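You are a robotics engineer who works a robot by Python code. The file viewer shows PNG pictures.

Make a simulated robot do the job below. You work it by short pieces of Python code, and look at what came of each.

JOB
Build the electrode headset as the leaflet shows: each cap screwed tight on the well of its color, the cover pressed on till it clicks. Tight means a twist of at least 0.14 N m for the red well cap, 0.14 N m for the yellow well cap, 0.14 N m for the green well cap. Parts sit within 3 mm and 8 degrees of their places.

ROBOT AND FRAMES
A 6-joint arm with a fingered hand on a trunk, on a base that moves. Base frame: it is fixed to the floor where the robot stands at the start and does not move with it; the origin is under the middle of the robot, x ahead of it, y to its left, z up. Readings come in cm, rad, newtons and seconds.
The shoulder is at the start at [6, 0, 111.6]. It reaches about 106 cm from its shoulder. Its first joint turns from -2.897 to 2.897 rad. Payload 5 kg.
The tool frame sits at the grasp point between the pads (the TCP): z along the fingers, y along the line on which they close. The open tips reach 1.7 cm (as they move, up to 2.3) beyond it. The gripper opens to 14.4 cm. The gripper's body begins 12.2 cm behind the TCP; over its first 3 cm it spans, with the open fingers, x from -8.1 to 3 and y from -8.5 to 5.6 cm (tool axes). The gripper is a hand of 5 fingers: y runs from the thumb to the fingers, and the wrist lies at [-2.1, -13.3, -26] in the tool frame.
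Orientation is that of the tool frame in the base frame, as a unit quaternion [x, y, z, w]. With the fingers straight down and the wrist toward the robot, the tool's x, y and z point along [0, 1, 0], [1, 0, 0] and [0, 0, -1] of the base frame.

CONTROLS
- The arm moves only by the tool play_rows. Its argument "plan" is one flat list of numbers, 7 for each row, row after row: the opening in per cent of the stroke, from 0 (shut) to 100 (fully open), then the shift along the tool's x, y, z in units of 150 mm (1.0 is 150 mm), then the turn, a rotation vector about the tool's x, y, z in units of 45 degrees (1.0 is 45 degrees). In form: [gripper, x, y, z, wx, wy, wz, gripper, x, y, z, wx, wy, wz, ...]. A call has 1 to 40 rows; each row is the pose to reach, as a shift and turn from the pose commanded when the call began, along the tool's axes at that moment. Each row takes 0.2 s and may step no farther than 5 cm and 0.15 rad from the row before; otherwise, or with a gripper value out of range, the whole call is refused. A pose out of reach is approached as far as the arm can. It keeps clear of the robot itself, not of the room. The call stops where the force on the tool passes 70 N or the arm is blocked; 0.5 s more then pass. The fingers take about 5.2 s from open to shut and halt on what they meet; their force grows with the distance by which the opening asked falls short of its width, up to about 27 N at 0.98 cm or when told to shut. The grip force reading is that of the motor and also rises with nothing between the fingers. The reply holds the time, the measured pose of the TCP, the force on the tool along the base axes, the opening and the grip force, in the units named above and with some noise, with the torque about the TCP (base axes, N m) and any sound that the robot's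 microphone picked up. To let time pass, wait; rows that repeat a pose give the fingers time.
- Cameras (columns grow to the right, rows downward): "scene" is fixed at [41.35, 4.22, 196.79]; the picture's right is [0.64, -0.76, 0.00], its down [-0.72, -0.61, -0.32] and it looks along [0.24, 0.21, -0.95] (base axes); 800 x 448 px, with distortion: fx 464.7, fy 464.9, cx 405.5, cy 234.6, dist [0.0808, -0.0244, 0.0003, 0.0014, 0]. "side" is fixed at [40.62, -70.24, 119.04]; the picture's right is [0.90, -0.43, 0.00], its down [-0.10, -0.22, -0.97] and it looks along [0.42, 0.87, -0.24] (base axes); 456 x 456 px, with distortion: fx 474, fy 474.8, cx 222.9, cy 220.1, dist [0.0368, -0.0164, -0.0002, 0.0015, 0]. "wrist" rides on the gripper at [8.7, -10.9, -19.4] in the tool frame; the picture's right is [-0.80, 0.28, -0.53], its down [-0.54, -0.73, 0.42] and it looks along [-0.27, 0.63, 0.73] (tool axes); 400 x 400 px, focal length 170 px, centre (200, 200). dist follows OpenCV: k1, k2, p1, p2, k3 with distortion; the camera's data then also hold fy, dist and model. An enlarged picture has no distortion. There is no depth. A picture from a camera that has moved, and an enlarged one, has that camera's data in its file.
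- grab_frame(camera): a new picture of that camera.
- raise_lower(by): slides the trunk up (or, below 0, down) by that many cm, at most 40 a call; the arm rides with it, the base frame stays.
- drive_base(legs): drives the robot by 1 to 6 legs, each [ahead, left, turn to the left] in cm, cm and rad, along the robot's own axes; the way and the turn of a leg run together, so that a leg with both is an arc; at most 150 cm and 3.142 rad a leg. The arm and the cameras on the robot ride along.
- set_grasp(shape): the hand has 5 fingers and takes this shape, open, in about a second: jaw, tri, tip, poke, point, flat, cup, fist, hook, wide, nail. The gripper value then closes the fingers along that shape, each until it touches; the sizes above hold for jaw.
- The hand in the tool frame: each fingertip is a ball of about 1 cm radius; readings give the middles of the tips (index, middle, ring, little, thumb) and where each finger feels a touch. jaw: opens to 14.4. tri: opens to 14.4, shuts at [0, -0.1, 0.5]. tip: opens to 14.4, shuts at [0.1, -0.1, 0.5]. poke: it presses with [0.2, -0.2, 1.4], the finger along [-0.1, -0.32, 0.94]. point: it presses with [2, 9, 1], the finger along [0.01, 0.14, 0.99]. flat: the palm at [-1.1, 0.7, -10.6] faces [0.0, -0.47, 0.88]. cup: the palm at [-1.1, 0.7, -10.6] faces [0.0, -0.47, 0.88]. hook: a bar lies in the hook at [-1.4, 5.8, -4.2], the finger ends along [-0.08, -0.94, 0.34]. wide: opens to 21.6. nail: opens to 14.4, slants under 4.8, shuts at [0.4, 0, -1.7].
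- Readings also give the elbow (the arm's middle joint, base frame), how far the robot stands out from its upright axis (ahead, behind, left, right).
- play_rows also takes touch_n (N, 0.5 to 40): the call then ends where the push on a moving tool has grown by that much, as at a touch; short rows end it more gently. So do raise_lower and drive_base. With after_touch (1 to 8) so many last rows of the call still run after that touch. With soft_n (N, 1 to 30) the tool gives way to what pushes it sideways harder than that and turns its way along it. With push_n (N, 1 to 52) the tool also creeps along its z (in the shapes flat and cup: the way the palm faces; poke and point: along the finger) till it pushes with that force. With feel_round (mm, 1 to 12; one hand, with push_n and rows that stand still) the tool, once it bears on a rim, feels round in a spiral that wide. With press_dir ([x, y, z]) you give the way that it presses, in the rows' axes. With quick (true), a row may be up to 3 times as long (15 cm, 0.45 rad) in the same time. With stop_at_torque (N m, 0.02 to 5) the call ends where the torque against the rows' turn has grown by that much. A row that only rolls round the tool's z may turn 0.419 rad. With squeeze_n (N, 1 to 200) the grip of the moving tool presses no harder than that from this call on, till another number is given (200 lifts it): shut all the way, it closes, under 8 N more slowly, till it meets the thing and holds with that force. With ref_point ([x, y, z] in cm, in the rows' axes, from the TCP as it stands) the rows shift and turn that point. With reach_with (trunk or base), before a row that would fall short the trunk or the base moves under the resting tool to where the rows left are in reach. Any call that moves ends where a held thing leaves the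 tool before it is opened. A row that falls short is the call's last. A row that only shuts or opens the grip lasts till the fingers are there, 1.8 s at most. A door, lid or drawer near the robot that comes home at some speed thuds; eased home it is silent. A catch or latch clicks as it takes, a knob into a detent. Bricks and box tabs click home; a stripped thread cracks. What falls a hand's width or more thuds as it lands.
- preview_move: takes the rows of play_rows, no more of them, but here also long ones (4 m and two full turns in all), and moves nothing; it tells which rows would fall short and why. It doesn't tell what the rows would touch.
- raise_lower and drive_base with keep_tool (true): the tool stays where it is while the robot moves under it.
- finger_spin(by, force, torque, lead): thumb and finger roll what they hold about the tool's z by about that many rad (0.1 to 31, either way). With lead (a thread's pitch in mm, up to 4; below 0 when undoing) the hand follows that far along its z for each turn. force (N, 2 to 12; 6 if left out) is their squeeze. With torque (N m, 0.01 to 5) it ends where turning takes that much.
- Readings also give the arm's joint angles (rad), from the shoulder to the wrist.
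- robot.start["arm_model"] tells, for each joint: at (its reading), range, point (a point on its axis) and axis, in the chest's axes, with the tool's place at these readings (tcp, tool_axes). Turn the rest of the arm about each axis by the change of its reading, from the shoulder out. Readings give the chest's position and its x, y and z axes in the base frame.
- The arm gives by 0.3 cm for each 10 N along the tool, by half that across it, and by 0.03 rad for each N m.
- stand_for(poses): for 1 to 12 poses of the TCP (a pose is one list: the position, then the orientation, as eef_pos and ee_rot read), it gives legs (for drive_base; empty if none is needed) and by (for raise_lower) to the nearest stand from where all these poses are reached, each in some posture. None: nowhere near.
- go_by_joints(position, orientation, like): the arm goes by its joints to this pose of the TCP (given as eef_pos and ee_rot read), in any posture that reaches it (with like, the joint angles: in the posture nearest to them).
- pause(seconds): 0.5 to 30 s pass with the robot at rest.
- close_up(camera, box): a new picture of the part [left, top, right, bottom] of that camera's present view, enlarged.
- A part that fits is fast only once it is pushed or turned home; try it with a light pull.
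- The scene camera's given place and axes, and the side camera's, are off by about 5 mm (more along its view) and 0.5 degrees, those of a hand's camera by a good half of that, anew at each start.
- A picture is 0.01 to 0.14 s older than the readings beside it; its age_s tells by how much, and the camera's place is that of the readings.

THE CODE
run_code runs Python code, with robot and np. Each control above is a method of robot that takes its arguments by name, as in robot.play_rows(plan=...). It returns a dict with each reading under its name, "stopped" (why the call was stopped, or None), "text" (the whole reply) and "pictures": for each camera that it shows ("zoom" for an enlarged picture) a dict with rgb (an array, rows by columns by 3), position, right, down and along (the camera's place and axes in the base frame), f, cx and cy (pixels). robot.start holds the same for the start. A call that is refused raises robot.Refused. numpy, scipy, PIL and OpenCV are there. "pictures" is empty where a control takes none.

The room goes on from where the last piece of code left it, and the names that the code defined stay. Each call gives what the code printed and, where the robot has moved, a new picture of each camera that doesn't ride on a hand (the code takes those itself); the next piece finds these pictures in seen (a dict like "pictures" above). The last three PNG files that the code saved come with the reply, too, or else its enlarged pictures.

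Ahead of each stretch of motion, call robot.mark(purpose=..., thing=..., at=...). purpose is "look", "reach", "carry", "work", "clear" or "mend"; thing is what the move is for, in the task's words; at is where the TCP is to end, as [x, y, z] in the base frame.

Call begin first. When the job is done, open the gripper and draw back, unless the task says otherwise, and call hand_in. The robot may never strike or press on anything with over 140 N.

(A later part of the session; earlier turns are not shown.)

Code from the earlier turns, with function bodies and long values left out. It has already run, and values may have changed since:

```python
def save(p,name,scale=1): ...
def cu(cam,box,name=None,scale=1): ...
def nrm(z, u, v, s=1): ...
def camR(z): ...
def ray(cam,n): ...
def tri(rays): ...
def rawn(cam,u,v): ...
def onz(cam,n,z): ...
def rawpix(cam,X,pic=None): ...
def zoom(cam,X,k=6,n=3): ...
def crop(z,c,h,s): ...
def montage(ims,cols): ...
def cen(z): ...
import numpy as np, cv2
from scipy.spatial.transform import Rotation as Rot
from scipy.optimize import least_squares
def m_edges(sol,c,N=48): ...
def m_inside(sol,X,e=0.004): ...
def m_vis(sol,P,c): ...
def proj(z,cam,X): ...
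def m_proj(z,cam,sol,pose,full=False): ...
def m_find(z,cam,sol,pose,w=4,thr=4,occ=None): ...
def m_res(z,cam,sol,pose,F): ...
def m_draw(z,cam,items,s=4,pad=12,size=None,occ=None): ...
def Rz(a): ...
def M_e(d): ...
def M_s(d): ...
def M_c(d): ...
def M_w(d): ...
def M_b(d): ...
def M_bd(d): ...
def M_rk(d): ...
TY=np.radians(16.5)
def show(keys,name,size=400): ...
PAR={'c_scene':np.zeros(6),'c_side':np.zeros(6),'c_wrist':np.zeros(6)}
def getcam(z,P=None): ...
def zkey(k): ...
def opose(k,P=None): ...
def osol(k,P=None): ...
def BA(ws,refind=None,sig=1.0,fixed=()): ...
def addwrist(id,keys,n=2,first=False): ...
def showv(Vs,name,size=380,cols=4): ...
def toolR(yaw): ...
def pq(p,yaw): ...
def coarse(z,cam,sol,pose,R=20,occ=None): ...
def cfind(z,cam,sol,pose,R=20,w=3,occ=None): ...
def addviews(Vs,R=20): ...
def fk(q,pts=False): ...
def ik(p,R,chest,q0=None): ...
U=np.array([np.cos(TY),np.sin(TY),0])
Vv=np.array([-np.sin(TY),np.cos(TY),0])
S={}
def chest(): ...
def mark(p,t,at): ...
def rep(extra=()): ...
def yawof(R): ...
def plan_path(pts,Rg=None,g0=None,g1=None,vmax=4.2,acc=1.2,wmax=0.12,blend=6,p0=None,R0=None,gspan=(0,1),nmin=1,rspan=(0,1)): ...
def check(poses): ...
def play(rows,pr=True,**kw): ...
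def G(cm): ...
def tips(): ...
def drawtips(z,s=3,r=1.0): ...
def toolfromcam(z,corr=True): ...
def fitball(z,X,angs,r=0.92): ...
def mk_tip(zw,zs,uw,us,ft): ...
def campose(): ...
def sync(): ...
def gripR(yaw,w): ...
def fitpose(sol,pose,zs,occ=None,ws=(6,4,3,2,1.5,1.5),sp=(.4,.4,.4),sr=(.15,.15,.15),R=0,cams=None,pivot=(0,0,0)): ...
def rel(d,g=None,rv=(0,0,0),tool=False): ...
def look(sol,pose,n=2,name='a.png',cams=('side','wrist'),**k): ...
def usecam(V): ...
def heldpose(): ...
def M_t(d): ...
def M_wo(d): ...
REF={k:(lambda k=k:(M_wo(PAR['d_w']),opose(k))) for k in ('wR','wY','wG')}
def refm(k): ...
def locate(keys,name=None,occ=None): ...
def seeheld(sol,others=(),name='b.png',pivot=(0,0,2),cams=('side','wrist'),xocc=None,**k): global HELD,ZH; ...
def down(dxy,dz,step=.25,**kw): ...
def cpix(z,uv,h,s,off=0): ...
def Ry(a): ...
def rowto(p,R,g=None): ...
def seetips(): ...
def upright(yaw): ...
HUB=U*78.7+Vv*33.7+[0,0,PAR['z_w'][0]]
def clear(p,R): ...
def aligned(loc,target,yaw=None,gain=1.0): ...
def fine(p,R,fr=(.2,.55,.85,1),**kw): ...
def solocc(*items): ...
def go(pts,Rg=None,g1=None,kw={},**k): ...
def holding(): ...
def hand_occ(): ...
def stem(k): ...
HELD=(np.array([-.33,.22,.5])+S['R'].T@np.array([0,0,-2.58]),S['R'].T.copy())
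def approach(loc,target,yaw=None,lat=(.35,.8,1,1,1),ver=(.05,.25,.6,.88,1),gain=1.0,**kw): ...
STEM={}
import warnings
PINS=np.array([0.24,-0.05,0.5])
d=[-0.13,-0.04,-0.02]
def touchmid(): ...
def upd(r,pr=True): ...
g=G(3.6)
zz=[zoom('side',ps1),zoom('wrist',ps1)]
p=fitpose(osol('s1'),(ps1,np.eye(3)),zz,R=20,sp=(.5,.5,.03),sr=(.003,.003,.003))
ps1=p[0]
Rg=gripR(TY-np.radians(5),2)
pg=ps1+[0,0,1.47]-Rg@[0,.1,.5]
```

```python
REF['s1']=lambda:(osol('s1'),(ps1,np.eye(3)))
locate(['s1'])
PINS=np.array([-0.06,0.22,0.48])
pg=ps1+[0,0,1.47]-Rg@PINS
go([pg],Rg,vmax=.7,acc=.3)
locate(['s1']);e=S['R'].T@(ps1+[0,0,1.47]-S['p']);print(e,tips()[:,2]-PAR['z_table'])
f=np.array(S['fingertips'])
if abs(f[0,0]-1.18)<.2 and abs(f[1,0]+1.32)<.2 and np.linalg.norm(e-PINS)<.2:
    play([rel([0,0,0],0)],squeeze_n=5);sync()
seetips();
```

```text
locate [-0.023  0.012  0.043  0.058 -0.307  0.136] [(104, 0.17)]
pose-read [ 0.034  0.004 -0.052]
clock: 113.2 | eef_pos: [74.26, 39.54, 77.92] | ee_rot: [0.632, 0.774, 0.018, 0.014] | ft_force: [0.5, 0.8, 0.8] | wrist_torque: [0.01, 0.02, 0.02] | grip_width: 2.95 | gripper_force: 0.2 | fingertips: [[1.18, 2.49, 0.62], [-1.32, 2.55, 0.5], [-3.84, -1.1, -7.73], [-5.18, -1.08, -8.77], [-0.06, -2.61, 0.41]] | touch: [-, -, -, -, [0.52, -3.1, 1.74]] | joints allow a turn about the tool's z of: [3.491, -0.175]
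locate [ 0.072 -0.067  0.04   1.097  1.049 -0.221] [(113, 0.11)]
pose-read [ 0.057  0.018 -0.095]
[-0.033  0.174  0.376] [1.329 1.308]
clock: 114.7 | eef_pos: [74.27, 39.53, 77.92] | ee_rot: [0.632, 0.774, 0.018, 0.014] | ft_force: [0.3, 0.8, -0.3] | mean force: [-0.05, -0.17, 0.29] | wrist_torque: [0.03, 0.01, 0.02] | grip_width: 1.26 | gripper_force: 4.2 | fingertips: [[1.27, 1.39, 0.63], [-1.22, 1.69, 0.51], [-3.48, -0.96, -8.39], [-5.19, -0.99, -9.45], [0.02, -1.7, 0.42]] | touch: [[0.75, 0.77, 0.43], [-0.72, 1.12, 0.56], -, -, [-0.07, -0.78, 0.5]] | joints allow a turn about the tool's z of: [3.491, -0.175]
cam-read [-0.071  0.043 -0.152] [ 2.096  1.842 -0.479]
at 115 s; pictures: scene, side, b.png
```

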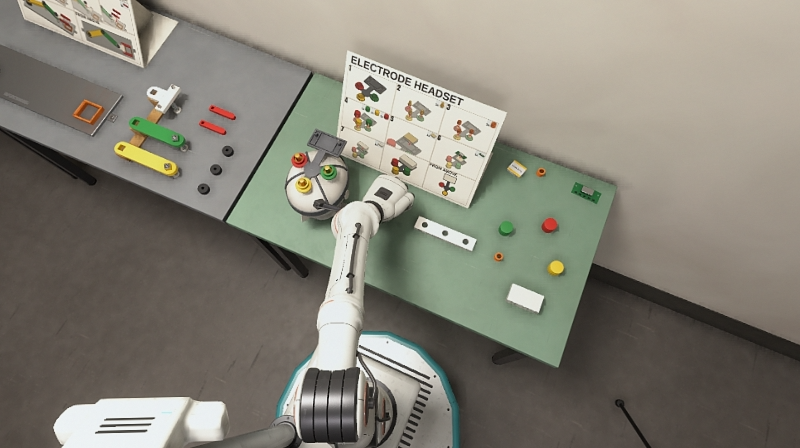

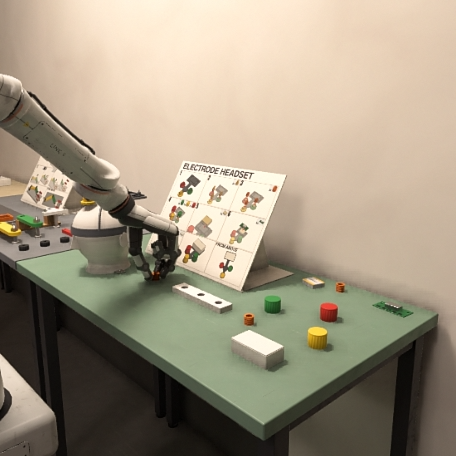

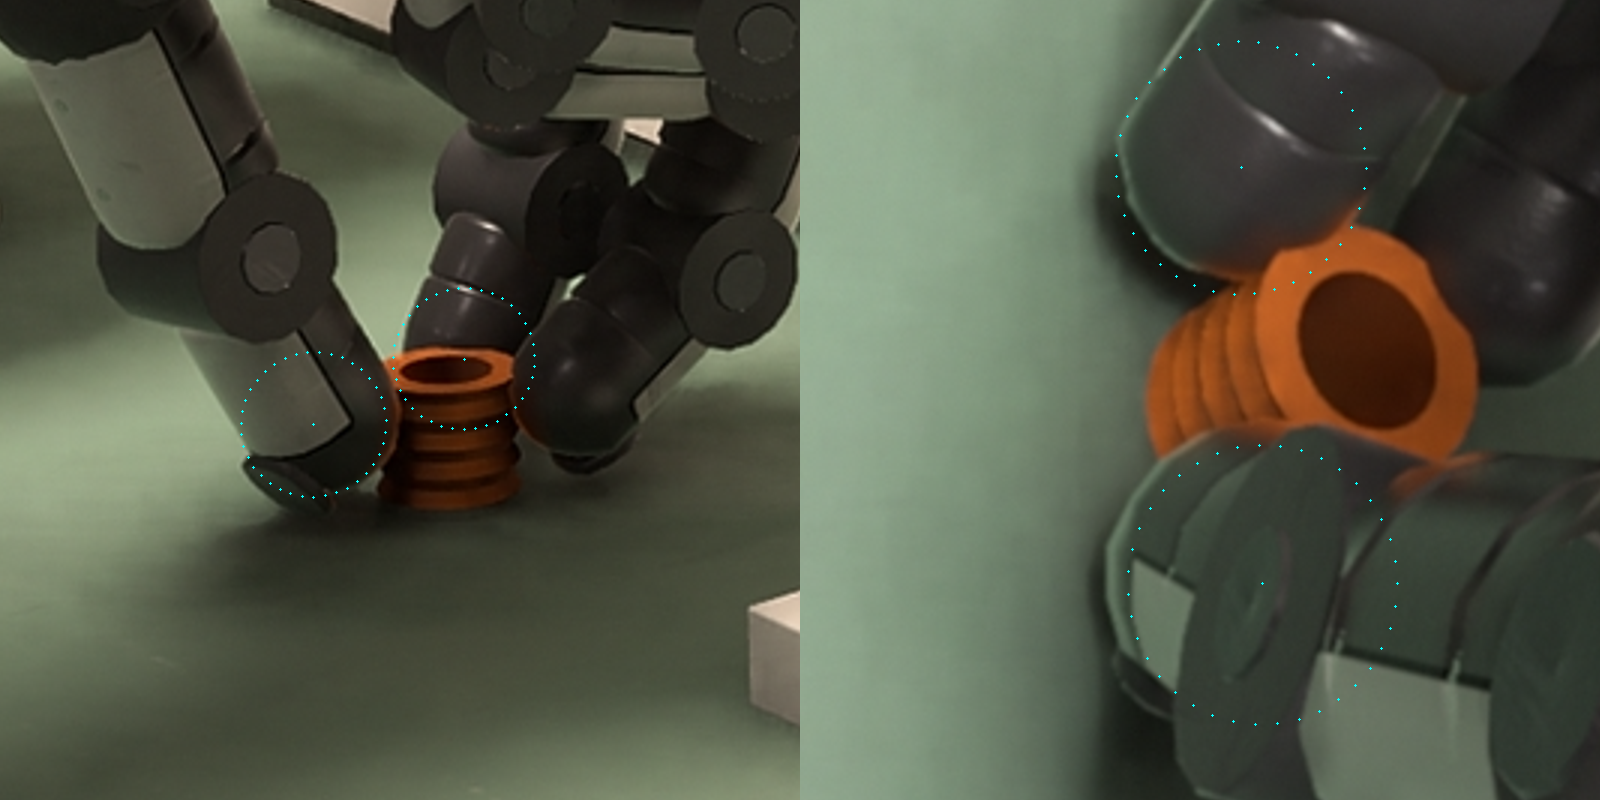

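```python
def _hand_occ():
    f=np.array(S['fingertips']);p,R=S['p'].copy(),S['R'].copy()
    up=f[0][2]>-.5
    di,dt=(np.array([0.15,.35,-.92]),np.array([0.1,-.6,-.8])) if up else (np.array([.15,.97,-.15]),np.array([.52,-.85,0]))
    ts=np.arange(0,6 if up else 3,.5);C=[f[0]+di*t for t in ts]+[f[4]+dt*t for t in ts]
    rr=np.r_[np.where(ts<2,1.02,1.3),np.where(ts<1.5,1.2,1.45)]
    if f[1][2]>-3: C+=[f[1]+np.array([0,.68,-.73])*t for t in ts];rr=np.r_[rr,np.where(ts<2,1.05,1.3)]
    C=p+np.array(C)@R.T
    def occ(W,c):
        d=c-W;d/=np.linalg.norm(d,axis=1)[:,None];v=C[None]-W[:,None];t=np.maximum((v*d[:,None]).sum(2),0)
        return (np.linalg.norm(v-t[...,None]*d[:,None],axis=2)<rr).any(1)
    return occ
def tricentre(r):
    f=np.array(S['fingertips'])[[0,1,4]];rr=np.array([.82,.86,.97])+r
    x=least_squares(lambda x:np.linalg.norm(f[:,:2]-x,axis=1)-rr,[0,.2]).x;return np.r_[x,f[:,2].mean()]
def setheld(r):
    global HELD
    c=tricentre(r);h=(S['p']+S['R']@c)[2]-PAR['z_table'][0];HELD=(c+S['R'].T@np.array([0,0,-h]),S['R'].T.copy());print('centre',c,h)
setheld(1.0)
w=opose('wG')[0];Ri=upright(TY);pg=w+[0,0,2.0]-Ri@HELD[0]
mark('carry','spring',pg-[0,0,2.4])
go([S['p']+[0,0,24.5],pg+[0,0,3.5],pg],Ri,blend=6)
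locate(['wR','wY','wG','rk','capY'],'a.png')
def stemm(k): return ([('cyl',0,.575,0.1,1.37,0,0,'TS')],(STEM[k],np.eye(3)))
pe=seeheld(osol('s1'),[stemm('wG')],R=8,pivot=(0,0,1));print(pe[0]-w)
```

```text
centre [-0.11   0.232  0.52 ] 1.320504915516139
rows 13 err 0.0 qmin [-0.695 -0.175  1.638 -0.9    0.527  0.315] qmax [-0.403 -0.024  2.199 -0.638  1.234  0.981] step 0.14
clock: 117.8 | eef_pos: [67.77, 51.15, 100.09] | ee_rot: [0.601, 0.799, 0.02, 0.012] | ft_force: [-1.1, -0.1, 0.7] | wrist_torque: [0.0, 0.01, 0.01] | grip_width: 1.22 | gripper_force: 5.0 | fingertips: [[1.32, 1.35, 0.63], [-1.22, 1.69, 0.51], [-3.51, -0.66, -9.11], [-5.13, -0.91, -9.91], [0.08, -1.67, 0.39]] | touch: [[0.74, 0.78, 0.49], [-0.79, 0.95, 0.43], -, -, [0.04, -0.71, 0.55]] | joints allow a turn about the tool's z of: [1.396, -2.443]
locate [-0.105  0.042 -0.019  0.322 -0.027  0.111] [(167, 0.24), (180, 0.23), (110, 0.48), (224, 0.12), (97, 0.43)]
pose-read [ 0.091  0.026 -0.196]
fit n [92, 84] med 0.22 shift [0.011 0.066 0.005] sd [0.008 0.006 0.004] tilt deg [ 1.41  -0.585] sd [0.333 0.418 2.292]
HELD pivot [-0.05   0.247  0.837]
[-0.026 -0.033  2.139]
at 118 s; pictures: scene, side, a.png, b.png
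```

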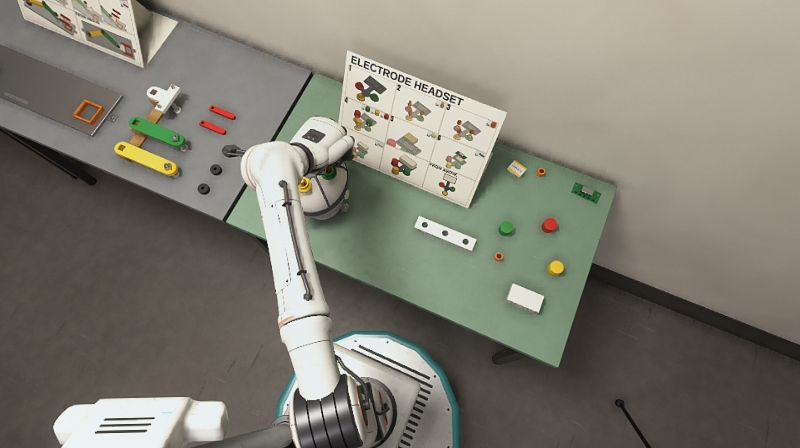

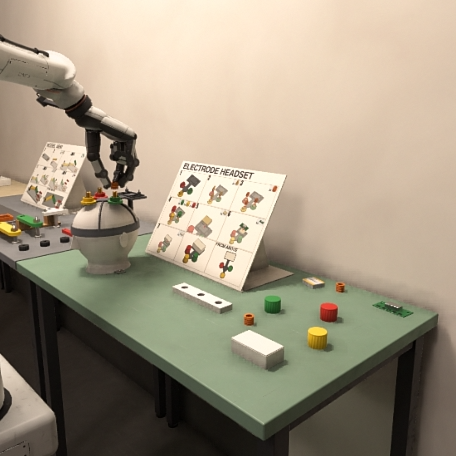

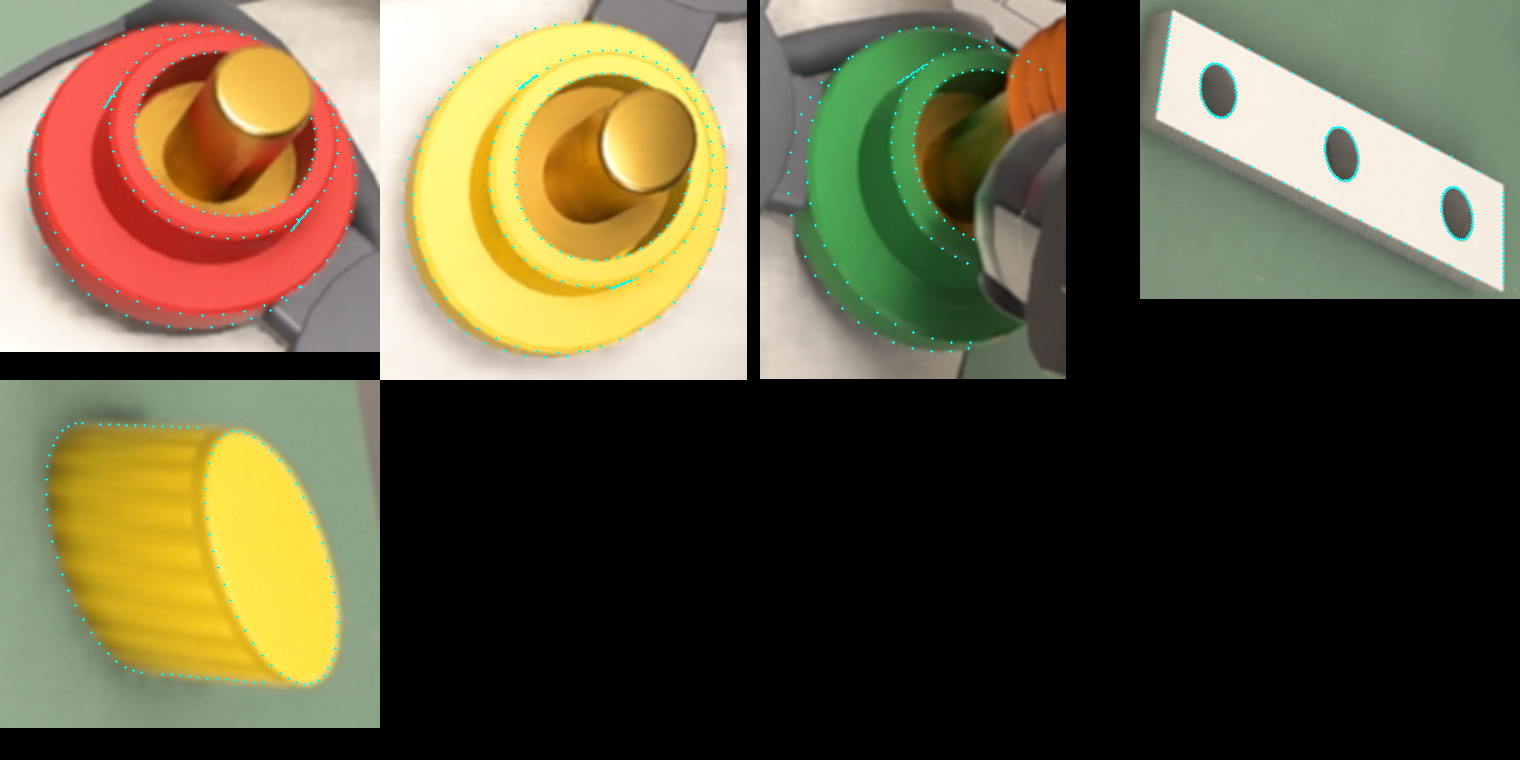

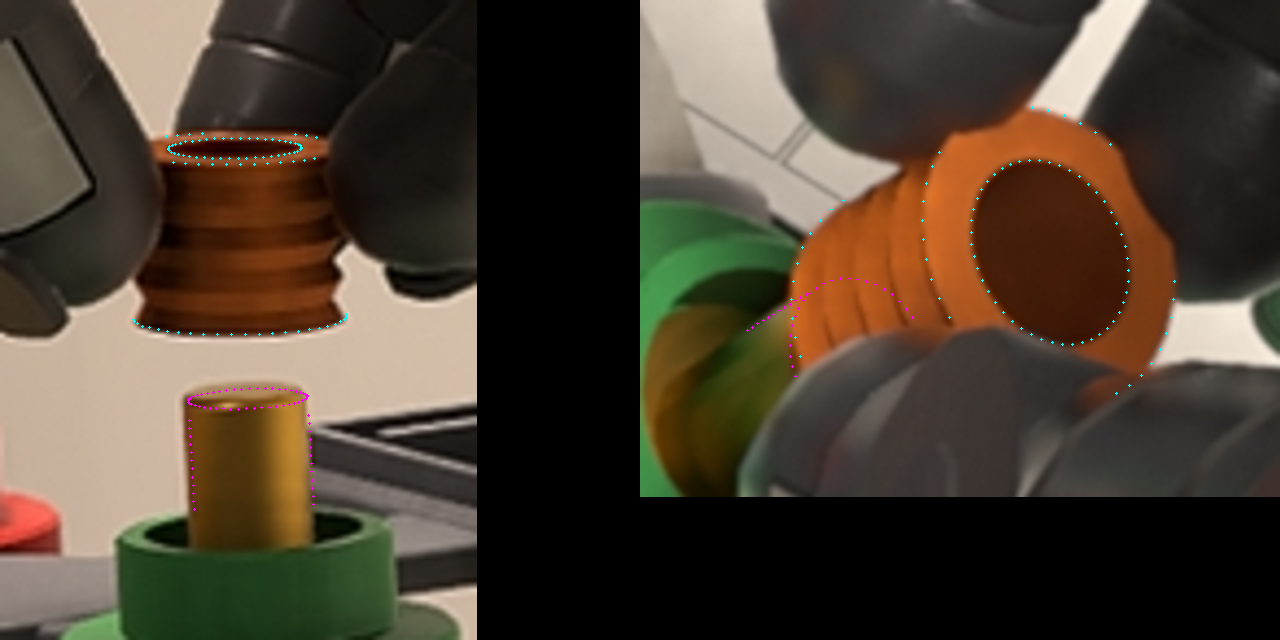

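```python
def lower(loc,target,step=.2,yaw=None,gain=1.0,**kw):
    p,R=heldpose();c=p+R@np.array(loc,float);n=max(2,int(np.ceil(abs(target[2]-c[2])/step)))
    return approach(loc,target,yaw,lat=np.minimum(1,np.arange(1,n+1)/1.5),ver=np.arange(1,n+1)/n,gain=gain,**kw)
lower([0,0,0],w+[0,0,.2],touch_n=2)
locate(['wR','wY','wG','rk'])
pe=seeheld(osol('s1'),[refm('wG')],pivot=(0,0,1));print(pe[0]-w)
```

```text
clock: 120.2 | eef_pos: [67.85, 51.22, 98.12] | ee_rot: [0.597, 0.801, 0.025, 0.024] | ft_force: [0.2, 0.3, 0.1] | wrist_torque: [-0.03, -0.04, 0.0] | grip_width: 1.23 | gripper_force: 5.2 | fingertips: [[1.32, 1.35, 0.63], [-1.25, 1.76, 0.48], [-3.51, -0.66, -9.11], [-5.13, -0.91, -9.91], [0.08, -1.67, 0.39]] | touch: [[0.62, 0.79, 0.58], [-0.65, 0.96, 0.53], -, -, [0.11, -0.8, 0.56]] | joints allow a turn about the tool's z of: [1.571, -2.443]
locate [-0.028  0.107 -0.061 -0.541  0.119 -0.044] [(161, 0.29), (177, 0.27), (71, 0.64), (224, 0.16)]
pose-read [ 0.087  0.089 -0.186]
fit n [94, 85] med 0.25 shift [ 0.004 -0.    -0.005] sd [0.008 0.006 0.004] tilt deg [-0.232 -0.217] sd [0.338 0.42  2.292]
HELD pivot [-0.051  0.251  0.842]
[0.103 0.087 0.181]
at 120 s; pictures: scene, side, b.png
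```

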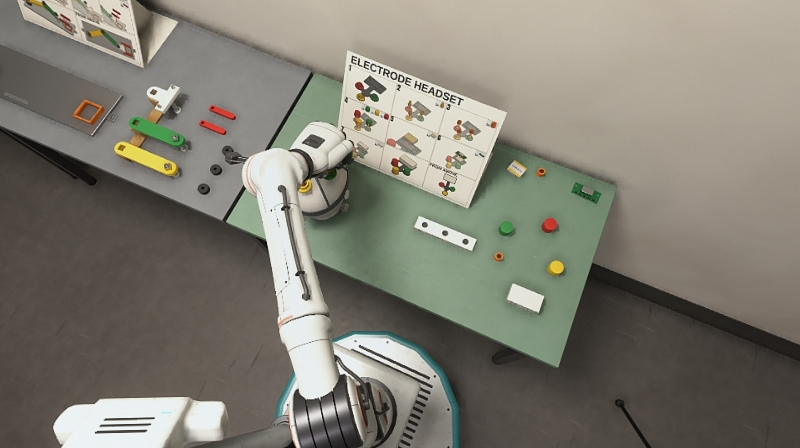

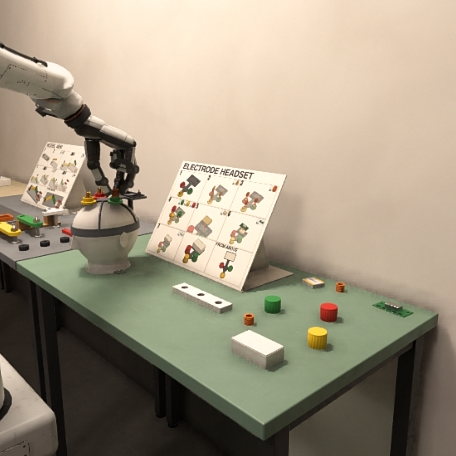

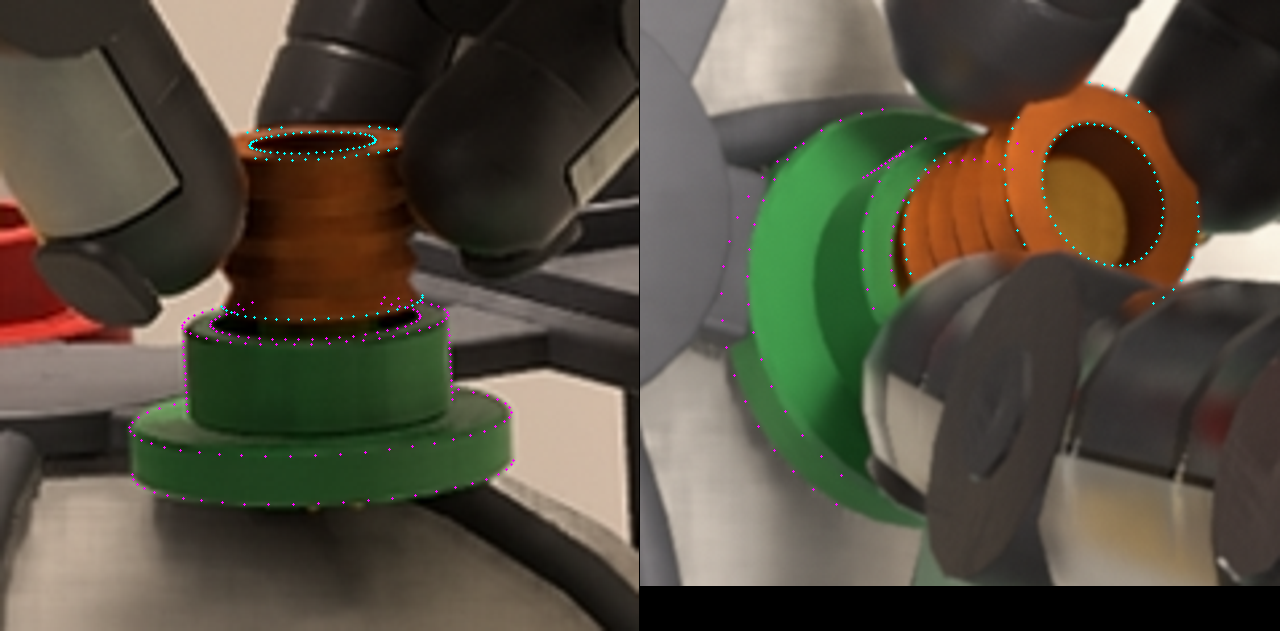

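```python
d=w-pe[0]
play([rel([d[0],d[1],0])]+[rel([d[0],d[1],-h]) for h in (.08,.2,.35,.5,.58)],touch_n=2)
locate(['wR','wY','wG','rk'])
pe=seeheld(osol('s1'),[refm('wG')],pivot=(0,0,1),xocc=solocc(refm('wG')),sr=(.02,.02,.02));print(pe[0]-w)
```

```text
clock: 121.7 | eef_pos: [67.8, 51.24, 97.52] | ee_rot: [0.598, 0.801, 0.026, 0.025] | ft_force: [-0.8, -0.2, 1.9] | wrist_torque: [0.02, -0.03, -0.01] | grip_width: 1.1 | gripper_force: 5.0 | fingertips: [[1.32, 1.35, 0.63], [-1.25, 1.65, 0.49], [-3.51, -0.66, -9.11], [-5.13, -0.91, -9.91], [0.04, -1.83, 0.4]] | touch: [[0.74, 0.85, 0.49], [-0.83, 1.01, 0.89], -, -, [0.0, -0.8, 0.49]] | joints allow a turn about the tool's z of: [1.571, -2.443]
locate [ 0.061 -0.025  0.116  1.06   1.348  0.364] [(157, 0.28), (178, 0.26), (64, 0.56), (224, 0.13)]
pose-read [ 0.021 -0.028 -0.126]
fit n [44, 57] med 0.21 shift [-0.018 -0.028  0.004] sd [0.012 0.008 0.007] tilt deg [-2.114  0.311] sd [0.45  0.544 1.146]
HELD pivot [-0.073  0.226  0.837]
[ 0.003 -0.047 -0.354]
at 122 s; pictures: scene, side, b.png
```

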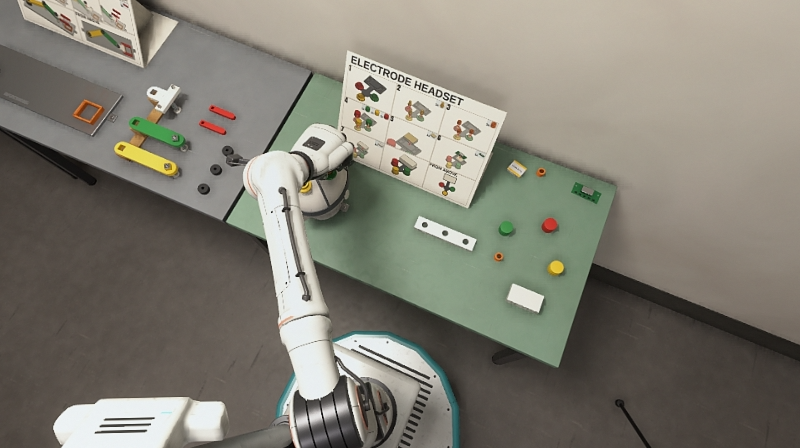

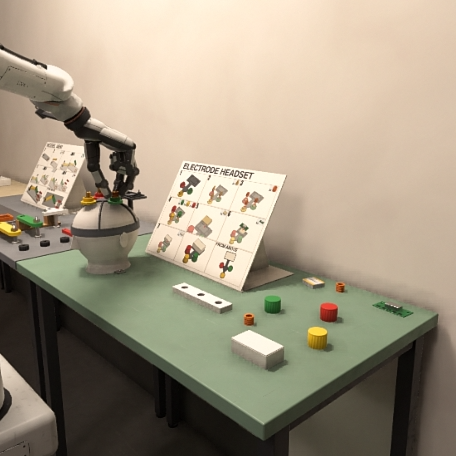

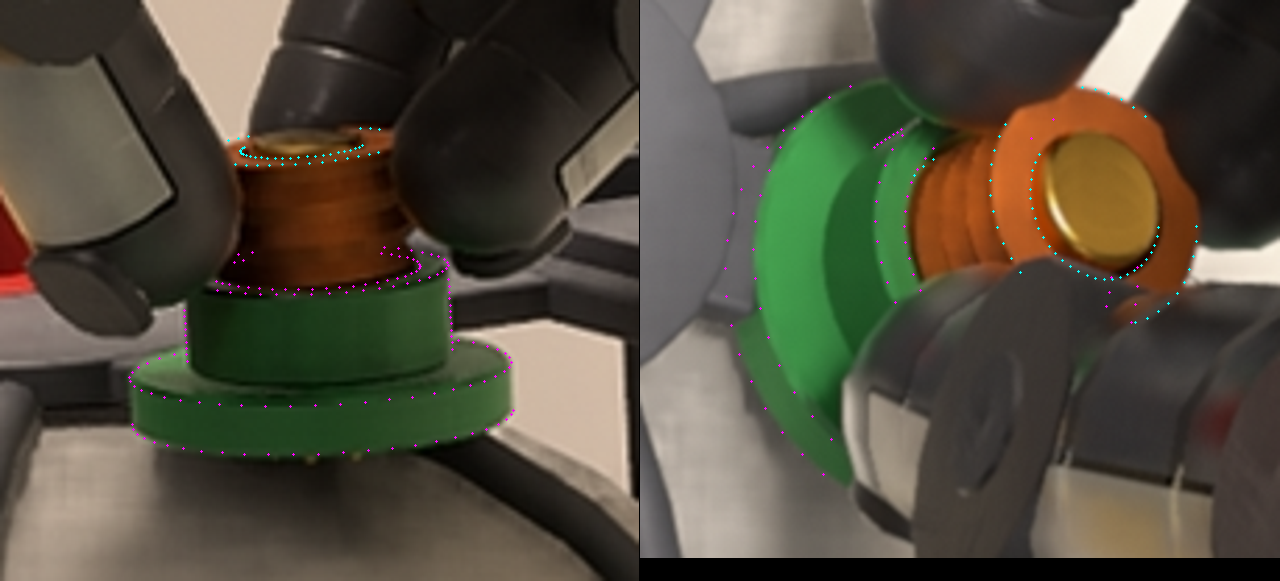

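```python
mark('clear','spring',S['p']+[0,0,5])
play([rel([0,0,0],G(3.0))])
save(zoom('side',HUB,n=1),'c.png',2)
Rg=gripR(TY-np.radians(12),2);pg=opose('s2')[0]+[0,0,1.5]-Rg@PINS
mark('reach','spring',pg)
go([S['p']+[0,0,5],S['p']-16*Vv+[0,0,4],pg+[0,0,10],pg+[0,0,2.0]],Rg,blend=7,rspan=(.1,.8))
locate(['s2','capG','rk'],'a.png');print(S['p']-pg)
```

```text
clock: 123.2 | eef_pos: [67.8, 51.1, 97.38] | ee_rot: [0.598, 0.801, 0.024, 0.025] | ft_force: [0.1, 0.4, 1.3] | mean force: [0.03, 0.04, 0.69] | wrist_torque: [0.02, -0.01, 0.04] | grip_width: 2.85 | gripper_force: 0.0 | fingertips: [[1.27, 2.49, 0.55], [-1.23, 2.5, 0.66], [-3.5, -1.19, -8.2], [-5.21, -1.12, -9.22], [-0.04, -2.63, 0.52]] | joints allow a turn about the tool's z of: [1.571, -2.443]
rows 18 err 0.0 qmin [-0.708 -0.326  1.711 -0.863  0.403 -0.646] qmax [ 0.422 -0.049  2.189  0.302  1.184  0.614] step 0.13
clock: 127.8 | eef_pos: [83.51, 7.37, 79.91] | ee_rot: [0.68, 0.733, 0.018, 0.015] | ft_force: [-0.1, 0.2, -0.5] | wrist_torque: [0.0, 0.02, 0.01] | grip_width: 2.85 | gripper_force: 0.1 | fingertips: [[1.27, 2.49, 0.55], [-1.23, 2.5, 0.66], [-3.53, -0.98, -7.9], [-5.03, -1.26, -8.77], [-0.04, -2.63, 0.52]] | joints allow a turn about the tool's z of: [0.0, 0.0]
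locate [ 0.129  0.075  0.05  -0.713  2.047  0.497] [(106, 0.19), (68, 0.4), (66, 0.36)]
pose-read [-0.057 -0.014 -0.071]
[-0.083  0.016  1.879]
at 128 s; pictures: scene, side, c.png, a.png
```

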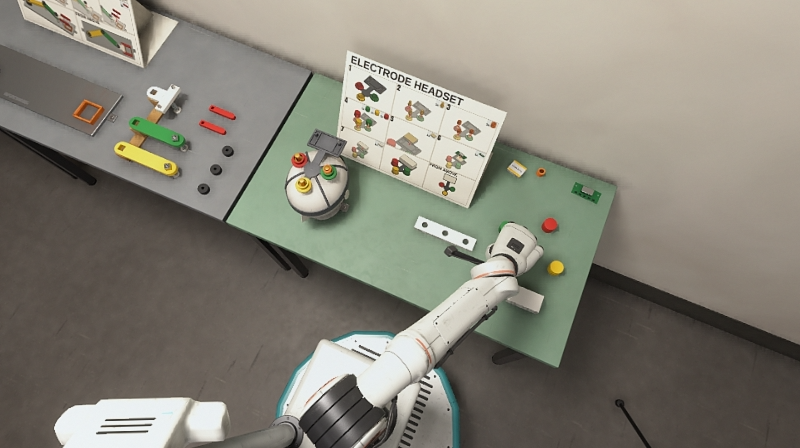

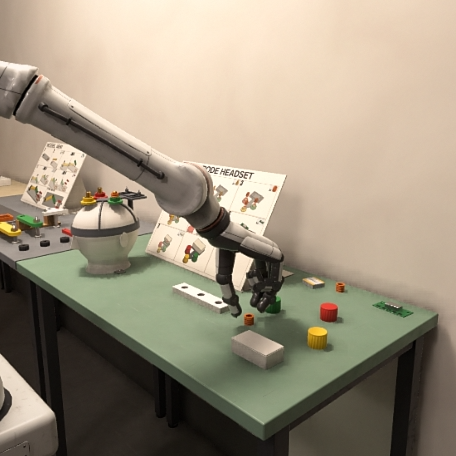

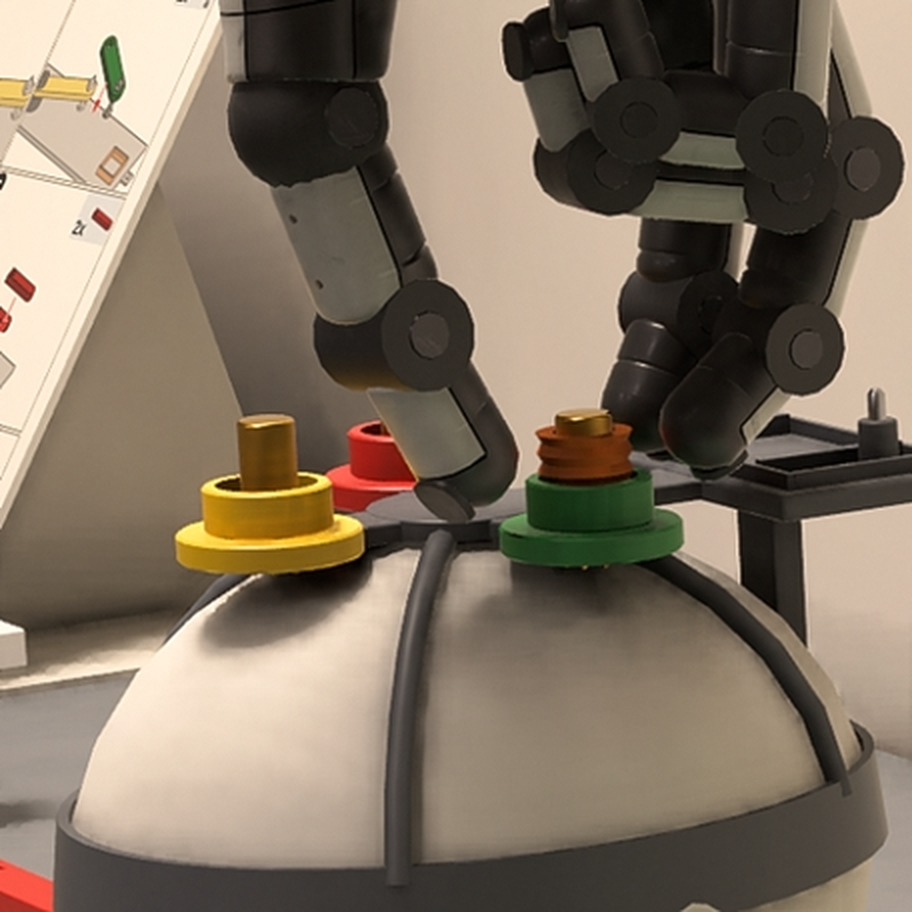

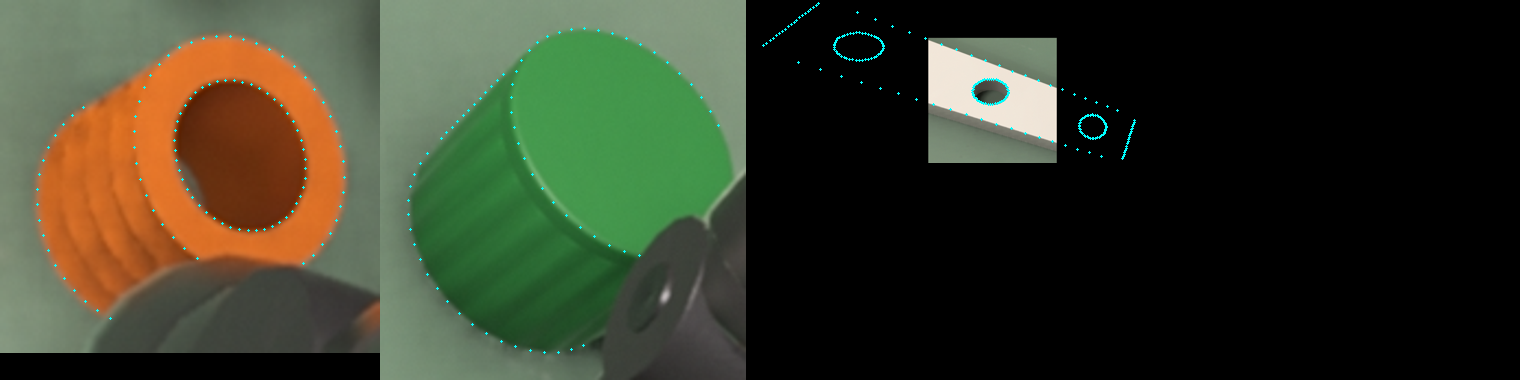

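```python
def grab_tri(k,pg,Rg,refs,h,PINX,sq=5):
    go([pg],Rg,vmax=.7,acc=.3)
    locate(refs);e=S['R'].T@(refm(k)[1][0]+[0,0,h]-S['p']);print(e,tips()[:,2]-PAR['z_table'])
    f=np.array(S['fingertips'])
    assert abs(f[0,0]-1.22)<.25 and abs(f[1,0]+1.3)<.3 and np.linalg.norm(e-PINX)<.25
    play([rel([0,0,0],0)],squeeze_n=sq);sync()
    assert all(S['touch'][i] for i in (0,1,4))
PINS=np.array([-0.03,0.22,0.5]);pg=opose('s2')[0]+[0,0,1.5]-Rg@PINS
grab_tri('s2',pg,Rg,['s2','capG','rk'],1.5,PINS)
setheld(1.0)
w=opose('wR')[0];Ri=upright(TY+np.radians(8));pg=w+[0,0,1.9]-Ri@HELD[0]
mark('carry','spring',pg-[0,0,2.3])
go([S['p']+[0,0,9],pg-22*Vv+[0,0,3.5],pg+[0,0,3.5],pg],Ri,blend=7)
locate(['wR','wY','rk','capY'],'a.png')
pe=seeheld(osol('s1'),[stemm('wR')],R=8,pivot=(0,0,1));print(pe[0]-w)
```

```text
clock: 129.1 | eef_pos: [83.58, 7.4, 77.94] | ee_rot: [0.68, 0.733, 0.017, 0.014] | ft_force: [-0.2, 0.3, 1.0] | wrist_torque: [-0.02, 0.04, 0.02] | grip_width: 2.85 | gripper_force: 0.1 | fingertips: [[1.27, 2.49, 0.55], [-1.23, 2.5, 0.66], [-3.53, -0.98, -7.9], [-5.03, -1.26, -8.77], [-0.04, -2.63, 0.52]] | touch: [-, -, -, -, [0.47, -3.09, 1.76]] | joints allow a turn about the tool's z of: [0.0, 0.0]
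locate [ 0.033  0.044 -0.024  1.472  0.61  -1.269] [(112, 0.21), (59, 0.43), (64, 0.46)]
pose-read [-0.065 -0.008 -0.044]
[-0.113  0.241  0.416] [1.467 1.27 ]
clock: 130.6 | eef_pos: [83.59, 7.41, 77.95] | ee_rot: [0.68, 0.733, 0.019, 0.014] | ft_force: [-1.3, 0.0, -0.6] | mean force: [-0.17, -0.22, 0.63] | wrist_torque: [-0.03, 0.01, 0.01] | grip_width: 1.02 | gripper_force: 3.9 | fingertips: [[1.16, 1.41, 0.61], [-1.19, 1.69, 0.69], [-3.48, -0.99, -8.5], [-5.05, -1.08, -9.28], [0.09, -1.73, 0.38]] | touch: [[0.5, 0.94, 0.67], [-0.85, 1.01, 0.6], -, -, [-0.06, -0.81, 0.46]] | joints allow a turn about the tool's z of: [0.0, 0.0]
cam-read [-0.068  0.038 -0.08 ] [ 2.97  -3.402  1.898]
centre [-0.159  0.183  0.56 ] 1.3553841610830801
rows 20 err 0.0 qmin [-0.789 -0.315  1.505 -0.805  0.365 -0.678] qmax [0.425 0.07  2.208 0.354 1.225 0.498] step 0.11
clock: 135.7 | eef_pos: [65.34, 58.76, 99.76] | ee_rot: [0.539, 0.842, 0.021, 0.013] | ft_force: [-0.9, 0.1, 0.5] | wrist_torque: [0.02, -0.02, 0.0] | grip_width: 1.01 | gripper_force: 4.4 | fingertips: [[1.36, 1.31, 0.57], [-1.25, 1.73, 0.63], [-3.5, -0.68, -9.17], [-5.17, -0.89, -9.8], [0.09, -1.73, 0.38]] | touch: [[0.5, 0.96, 0.49], [-0.8, 0.96, 0.58], -, -, [0.13, -0.85, 0.51]] | joints allow a turn about the tool's z of: [1.396, -2.269]
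locate [ 0.084 -0.002  0.079  0.781  1.611  1.021] [(105, 0.41), (156, 0.28), (224, 0.11), (97, 0.47)]
pose-read [-0.083  0.029 -0.007]
fit n [94, 84] med 0.24 shift [0.107 0.044 0.023] sd [0.008 0.007 0.005] tilt deg [ 2.062 -1.049] sd [0.365 0.424 2.291]
HELD pivot [-0.164  0.284  0.898]
[-0.31  -0.134  1.941]
at 136 s; pictures: scene, side, a.png, b.png
```

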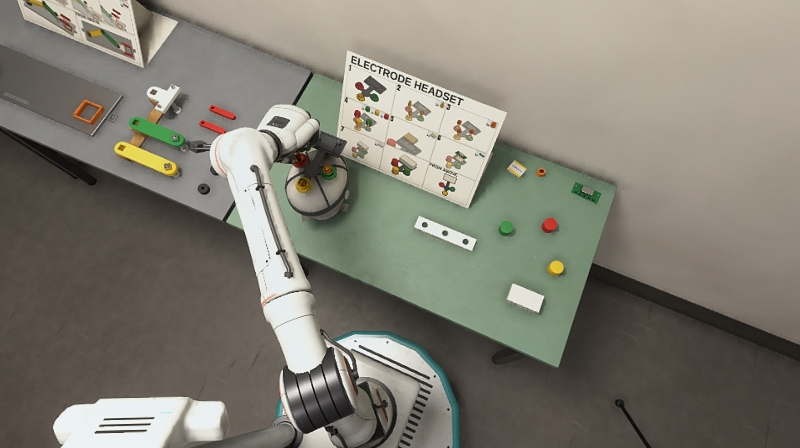

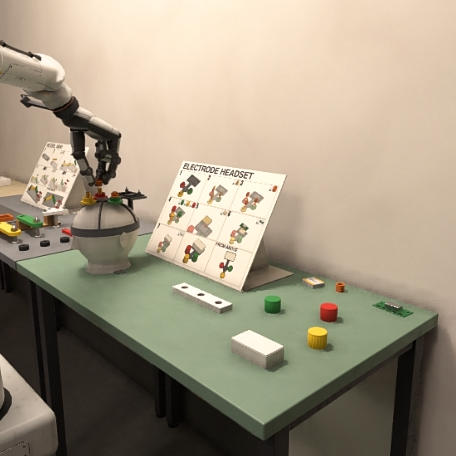

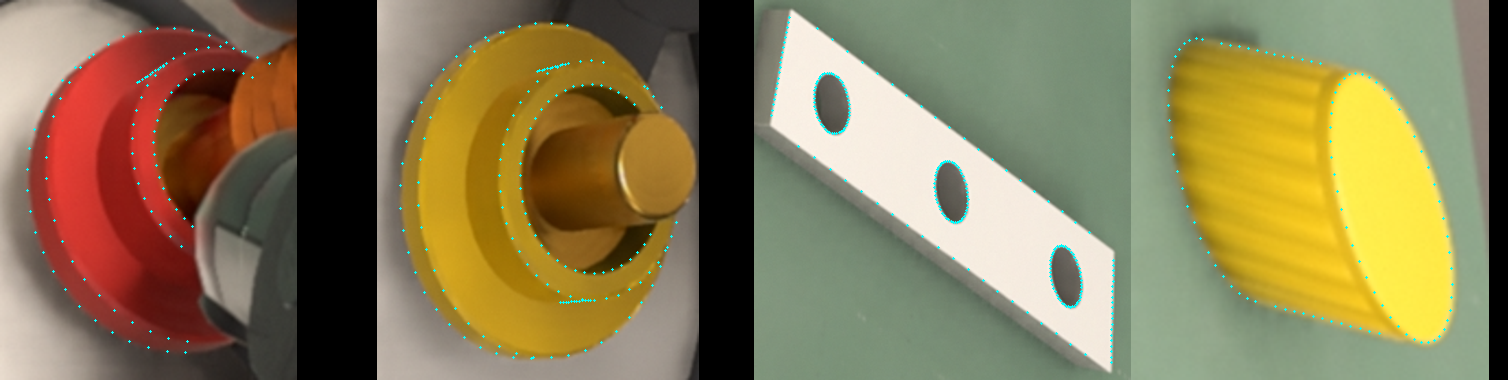

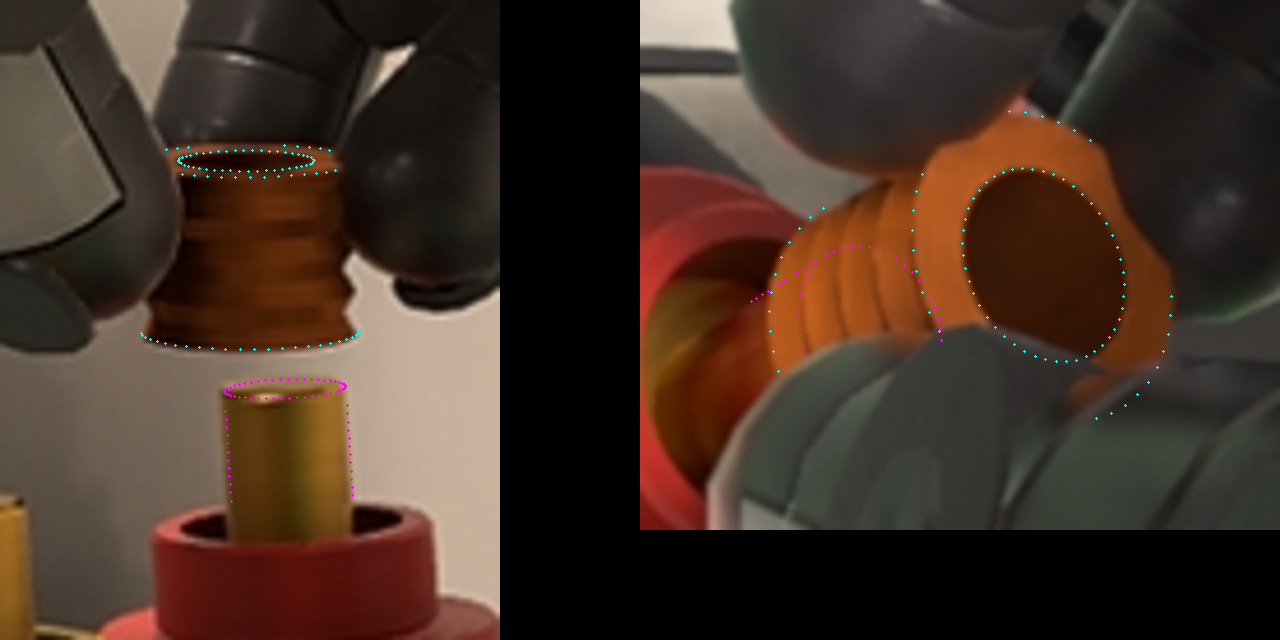

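```python
def spring_meas(k,refs,**kw):
    global pe
    locate(refs);pe=seeheld(osol('s1'),[refm(k)],pivot=(0,0,1),xocc=solocc(refm(k)),sr=(.02,.02,.02),ws=(3,2,1.5,1.5));d=pe[0]-opose(k)[0];print('OFF',d);return d
refs=['wR','wY','rk','capY']
approach([0,0,0],w+[0,0,1.55],lat=(.5,1,1),ver=(.2,.6,1))
d=spring_meas('wR',refs)
assert np.linalg.norm(d[:2])<.15
lower([0,0,0],w+[0,0,.2],touch_n=2,gain=0,step=.17)
d=spring_meas('wR',refs)
```

```text
clock: 136.7 | eef_pos: [65.45, 58.95, 99.4] | ee_rot: [0.538, 0.842, 0.022, 0.032] | ft_force: [-0.9, -0.3, -0.2] | wrist_torque: [-0.01, -0.01, 0.02] | grip_width: 1.01 | gripper_force: 4.5 | fingertips: [[1.36, 1.31, 0.57], [-1.25, 1.73, 0.63], [-3.5, -0.68, -9.17], [-5.17, -0.89, -9.8], [0.09, -1.73, 0.38]] | touch: [[0.51, 0.85, 0.5], [-0.74, 1.0, 0.64], -, -, [0.15, -0.76, 0.49]] | joints allow a turn about the tool's z of: [1.396, -2.269]
locate [ 0.165 -0.094 -0.     1.749  0.888  0.623] [(102, 0.35), (153, 0.35), (224, 0.12), (97, 0.45)]
pose-read [ 0.101 -0.103 -0.053]
fit n [94, 84] med 0.26 shift [-0.019  0.003  0.017] sd [0.008 0.006 0.005] tilt deg [0.475 0.054] sd [0.35  0.404 1.146]
HELD pivot [-0.154  0.27   0.879]
OFF [ 0.02  -0.109  1.564]
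clock: 138.9 | eef_pos: [65.32, 58.99, 98.02] | ee_rot: [0.538, 0.842, 0.022, 0.032] | ft_force: [-0.9, 0.4, 0.2] | wrist_torque: [-0.02, 0.04, 0.02] | grip_width: 0.77 | gripper_force: 4.9 | fingertips: [[1.2, 1.32, 0.48], [-1.25, 1.73, 0.63], [-3.5, -0.68, -9.17], [-5.17, -0.89, -9.8], [0.01, -1.75, 0.5]] | touch: [[0.46, 0.74, 0.5], [-0.94, 1.04, 0.63], -, -, [-0.01, -0.77, 0.5]] | joints allow a turn about the tool's z of: [1.396, -2.269]
locate [ 0.102  0.118  0.017  2.153  0.17  -0.61 ] [(68, 0.45), (117, 0.32), (224, 0.1), (97, 0.42)]
pose-read [ 0.201  0.075 -0.1  ]
fit n [92, 75] med 0.23 shift [-0.025 -0.042  0.008] sd [0.008 0.007 0.005] tilt deg [-1.127 -1.073] sd [0.356 0.436 1.146]
HELD pivot [-0.182  0.23   0.869]
OFF [-0.007  0.087  0.145]
at 139 s; pictures: scene, side, b.png
```

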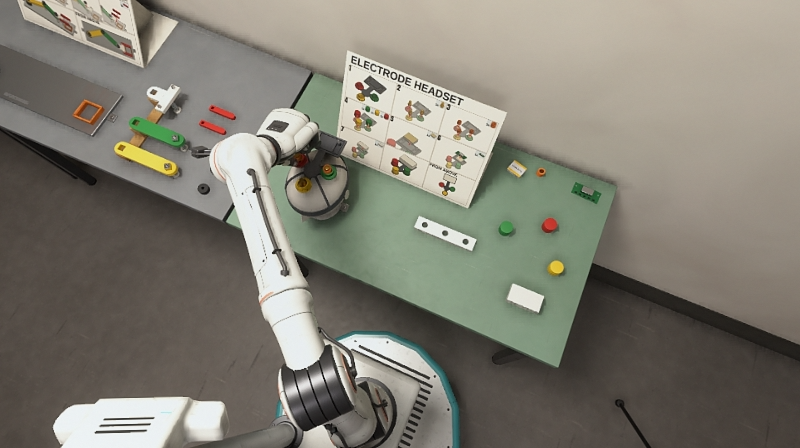

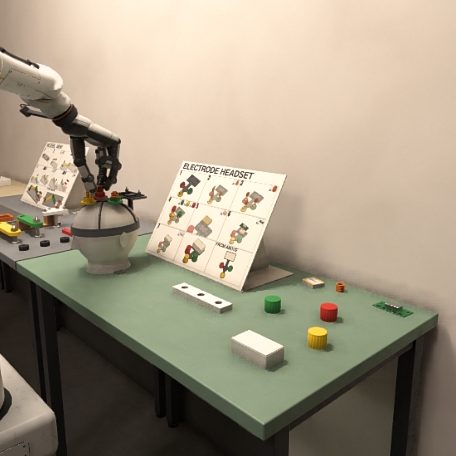

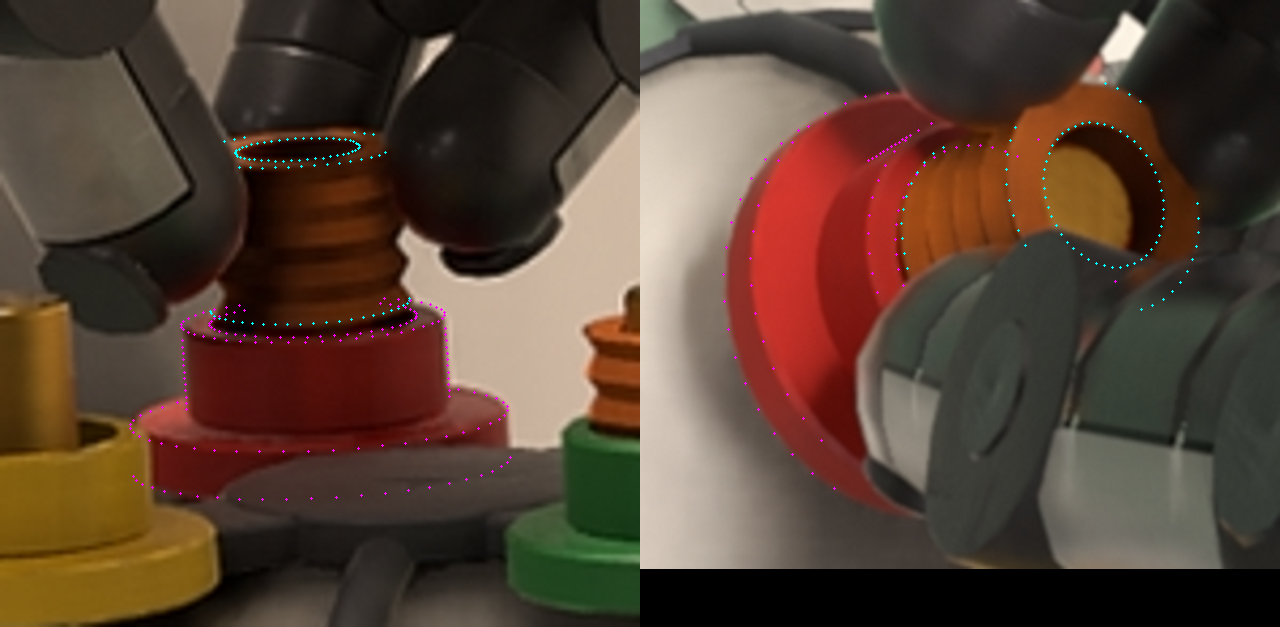

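```python
d=-d*.85
play([rel([d[0],d[1],0])]+[rel([d[0],d[1],-h]) for h in (.08,.2,.35,.48)],touch_n=2)
d=spring_meas('wR',refs)
za=cu('scene',[570,150,800,370],'a.png',1.6);zb=cu('side',[370,270,456,456],'c.png',2)
```

```text
clock: 140.2 | eef_pos: [65.41, 59.02, 97.6] | ee_rot: [0.538, 0.842, 0.022, 0.032] | ft_force: [0.4, 0.4, 0.9] | wrist_torque: [0.01, 0.04, 0.06] | grip_width: 0.78 | gripper_force: 5.0 | fingertips: [[1.2, 1.32, 0.48], [-1.25, 1.73, 0.63], [-3.5, -0.68, -9.17], [-5.17, -0.89, -9.8], [0.01, -1.75, 0.5]] | touch: [[0.52, 0.8, 0.56], [-0.84, 1.04, 0.8], -, -, [0.01, -0.76, 0.44]] | joints allow a turn about the tool's z of: [1.396, -2.269]
locate [ 0.052 -0.076  0.099  1.549  1.465  1.484] [(62, 0.64), (119, 0.45), (224, 0.12), (97, 0.4)]
pose-read [ 0.1    0.019 -0.082]
fit n [69, 66] med 0.49 shift [-0.052  0.03   0.007] sd [0.011 0.009 0.007] tilt deg [-0.743 -3.143] sd [0.509 0.565 1.145]
HELD pivot [-0.133  0.195  0.858]
OFF [-0.078  0.127 -0.249]
at 140 s; pictures: scene, side, b.png, a.png, c.png
```

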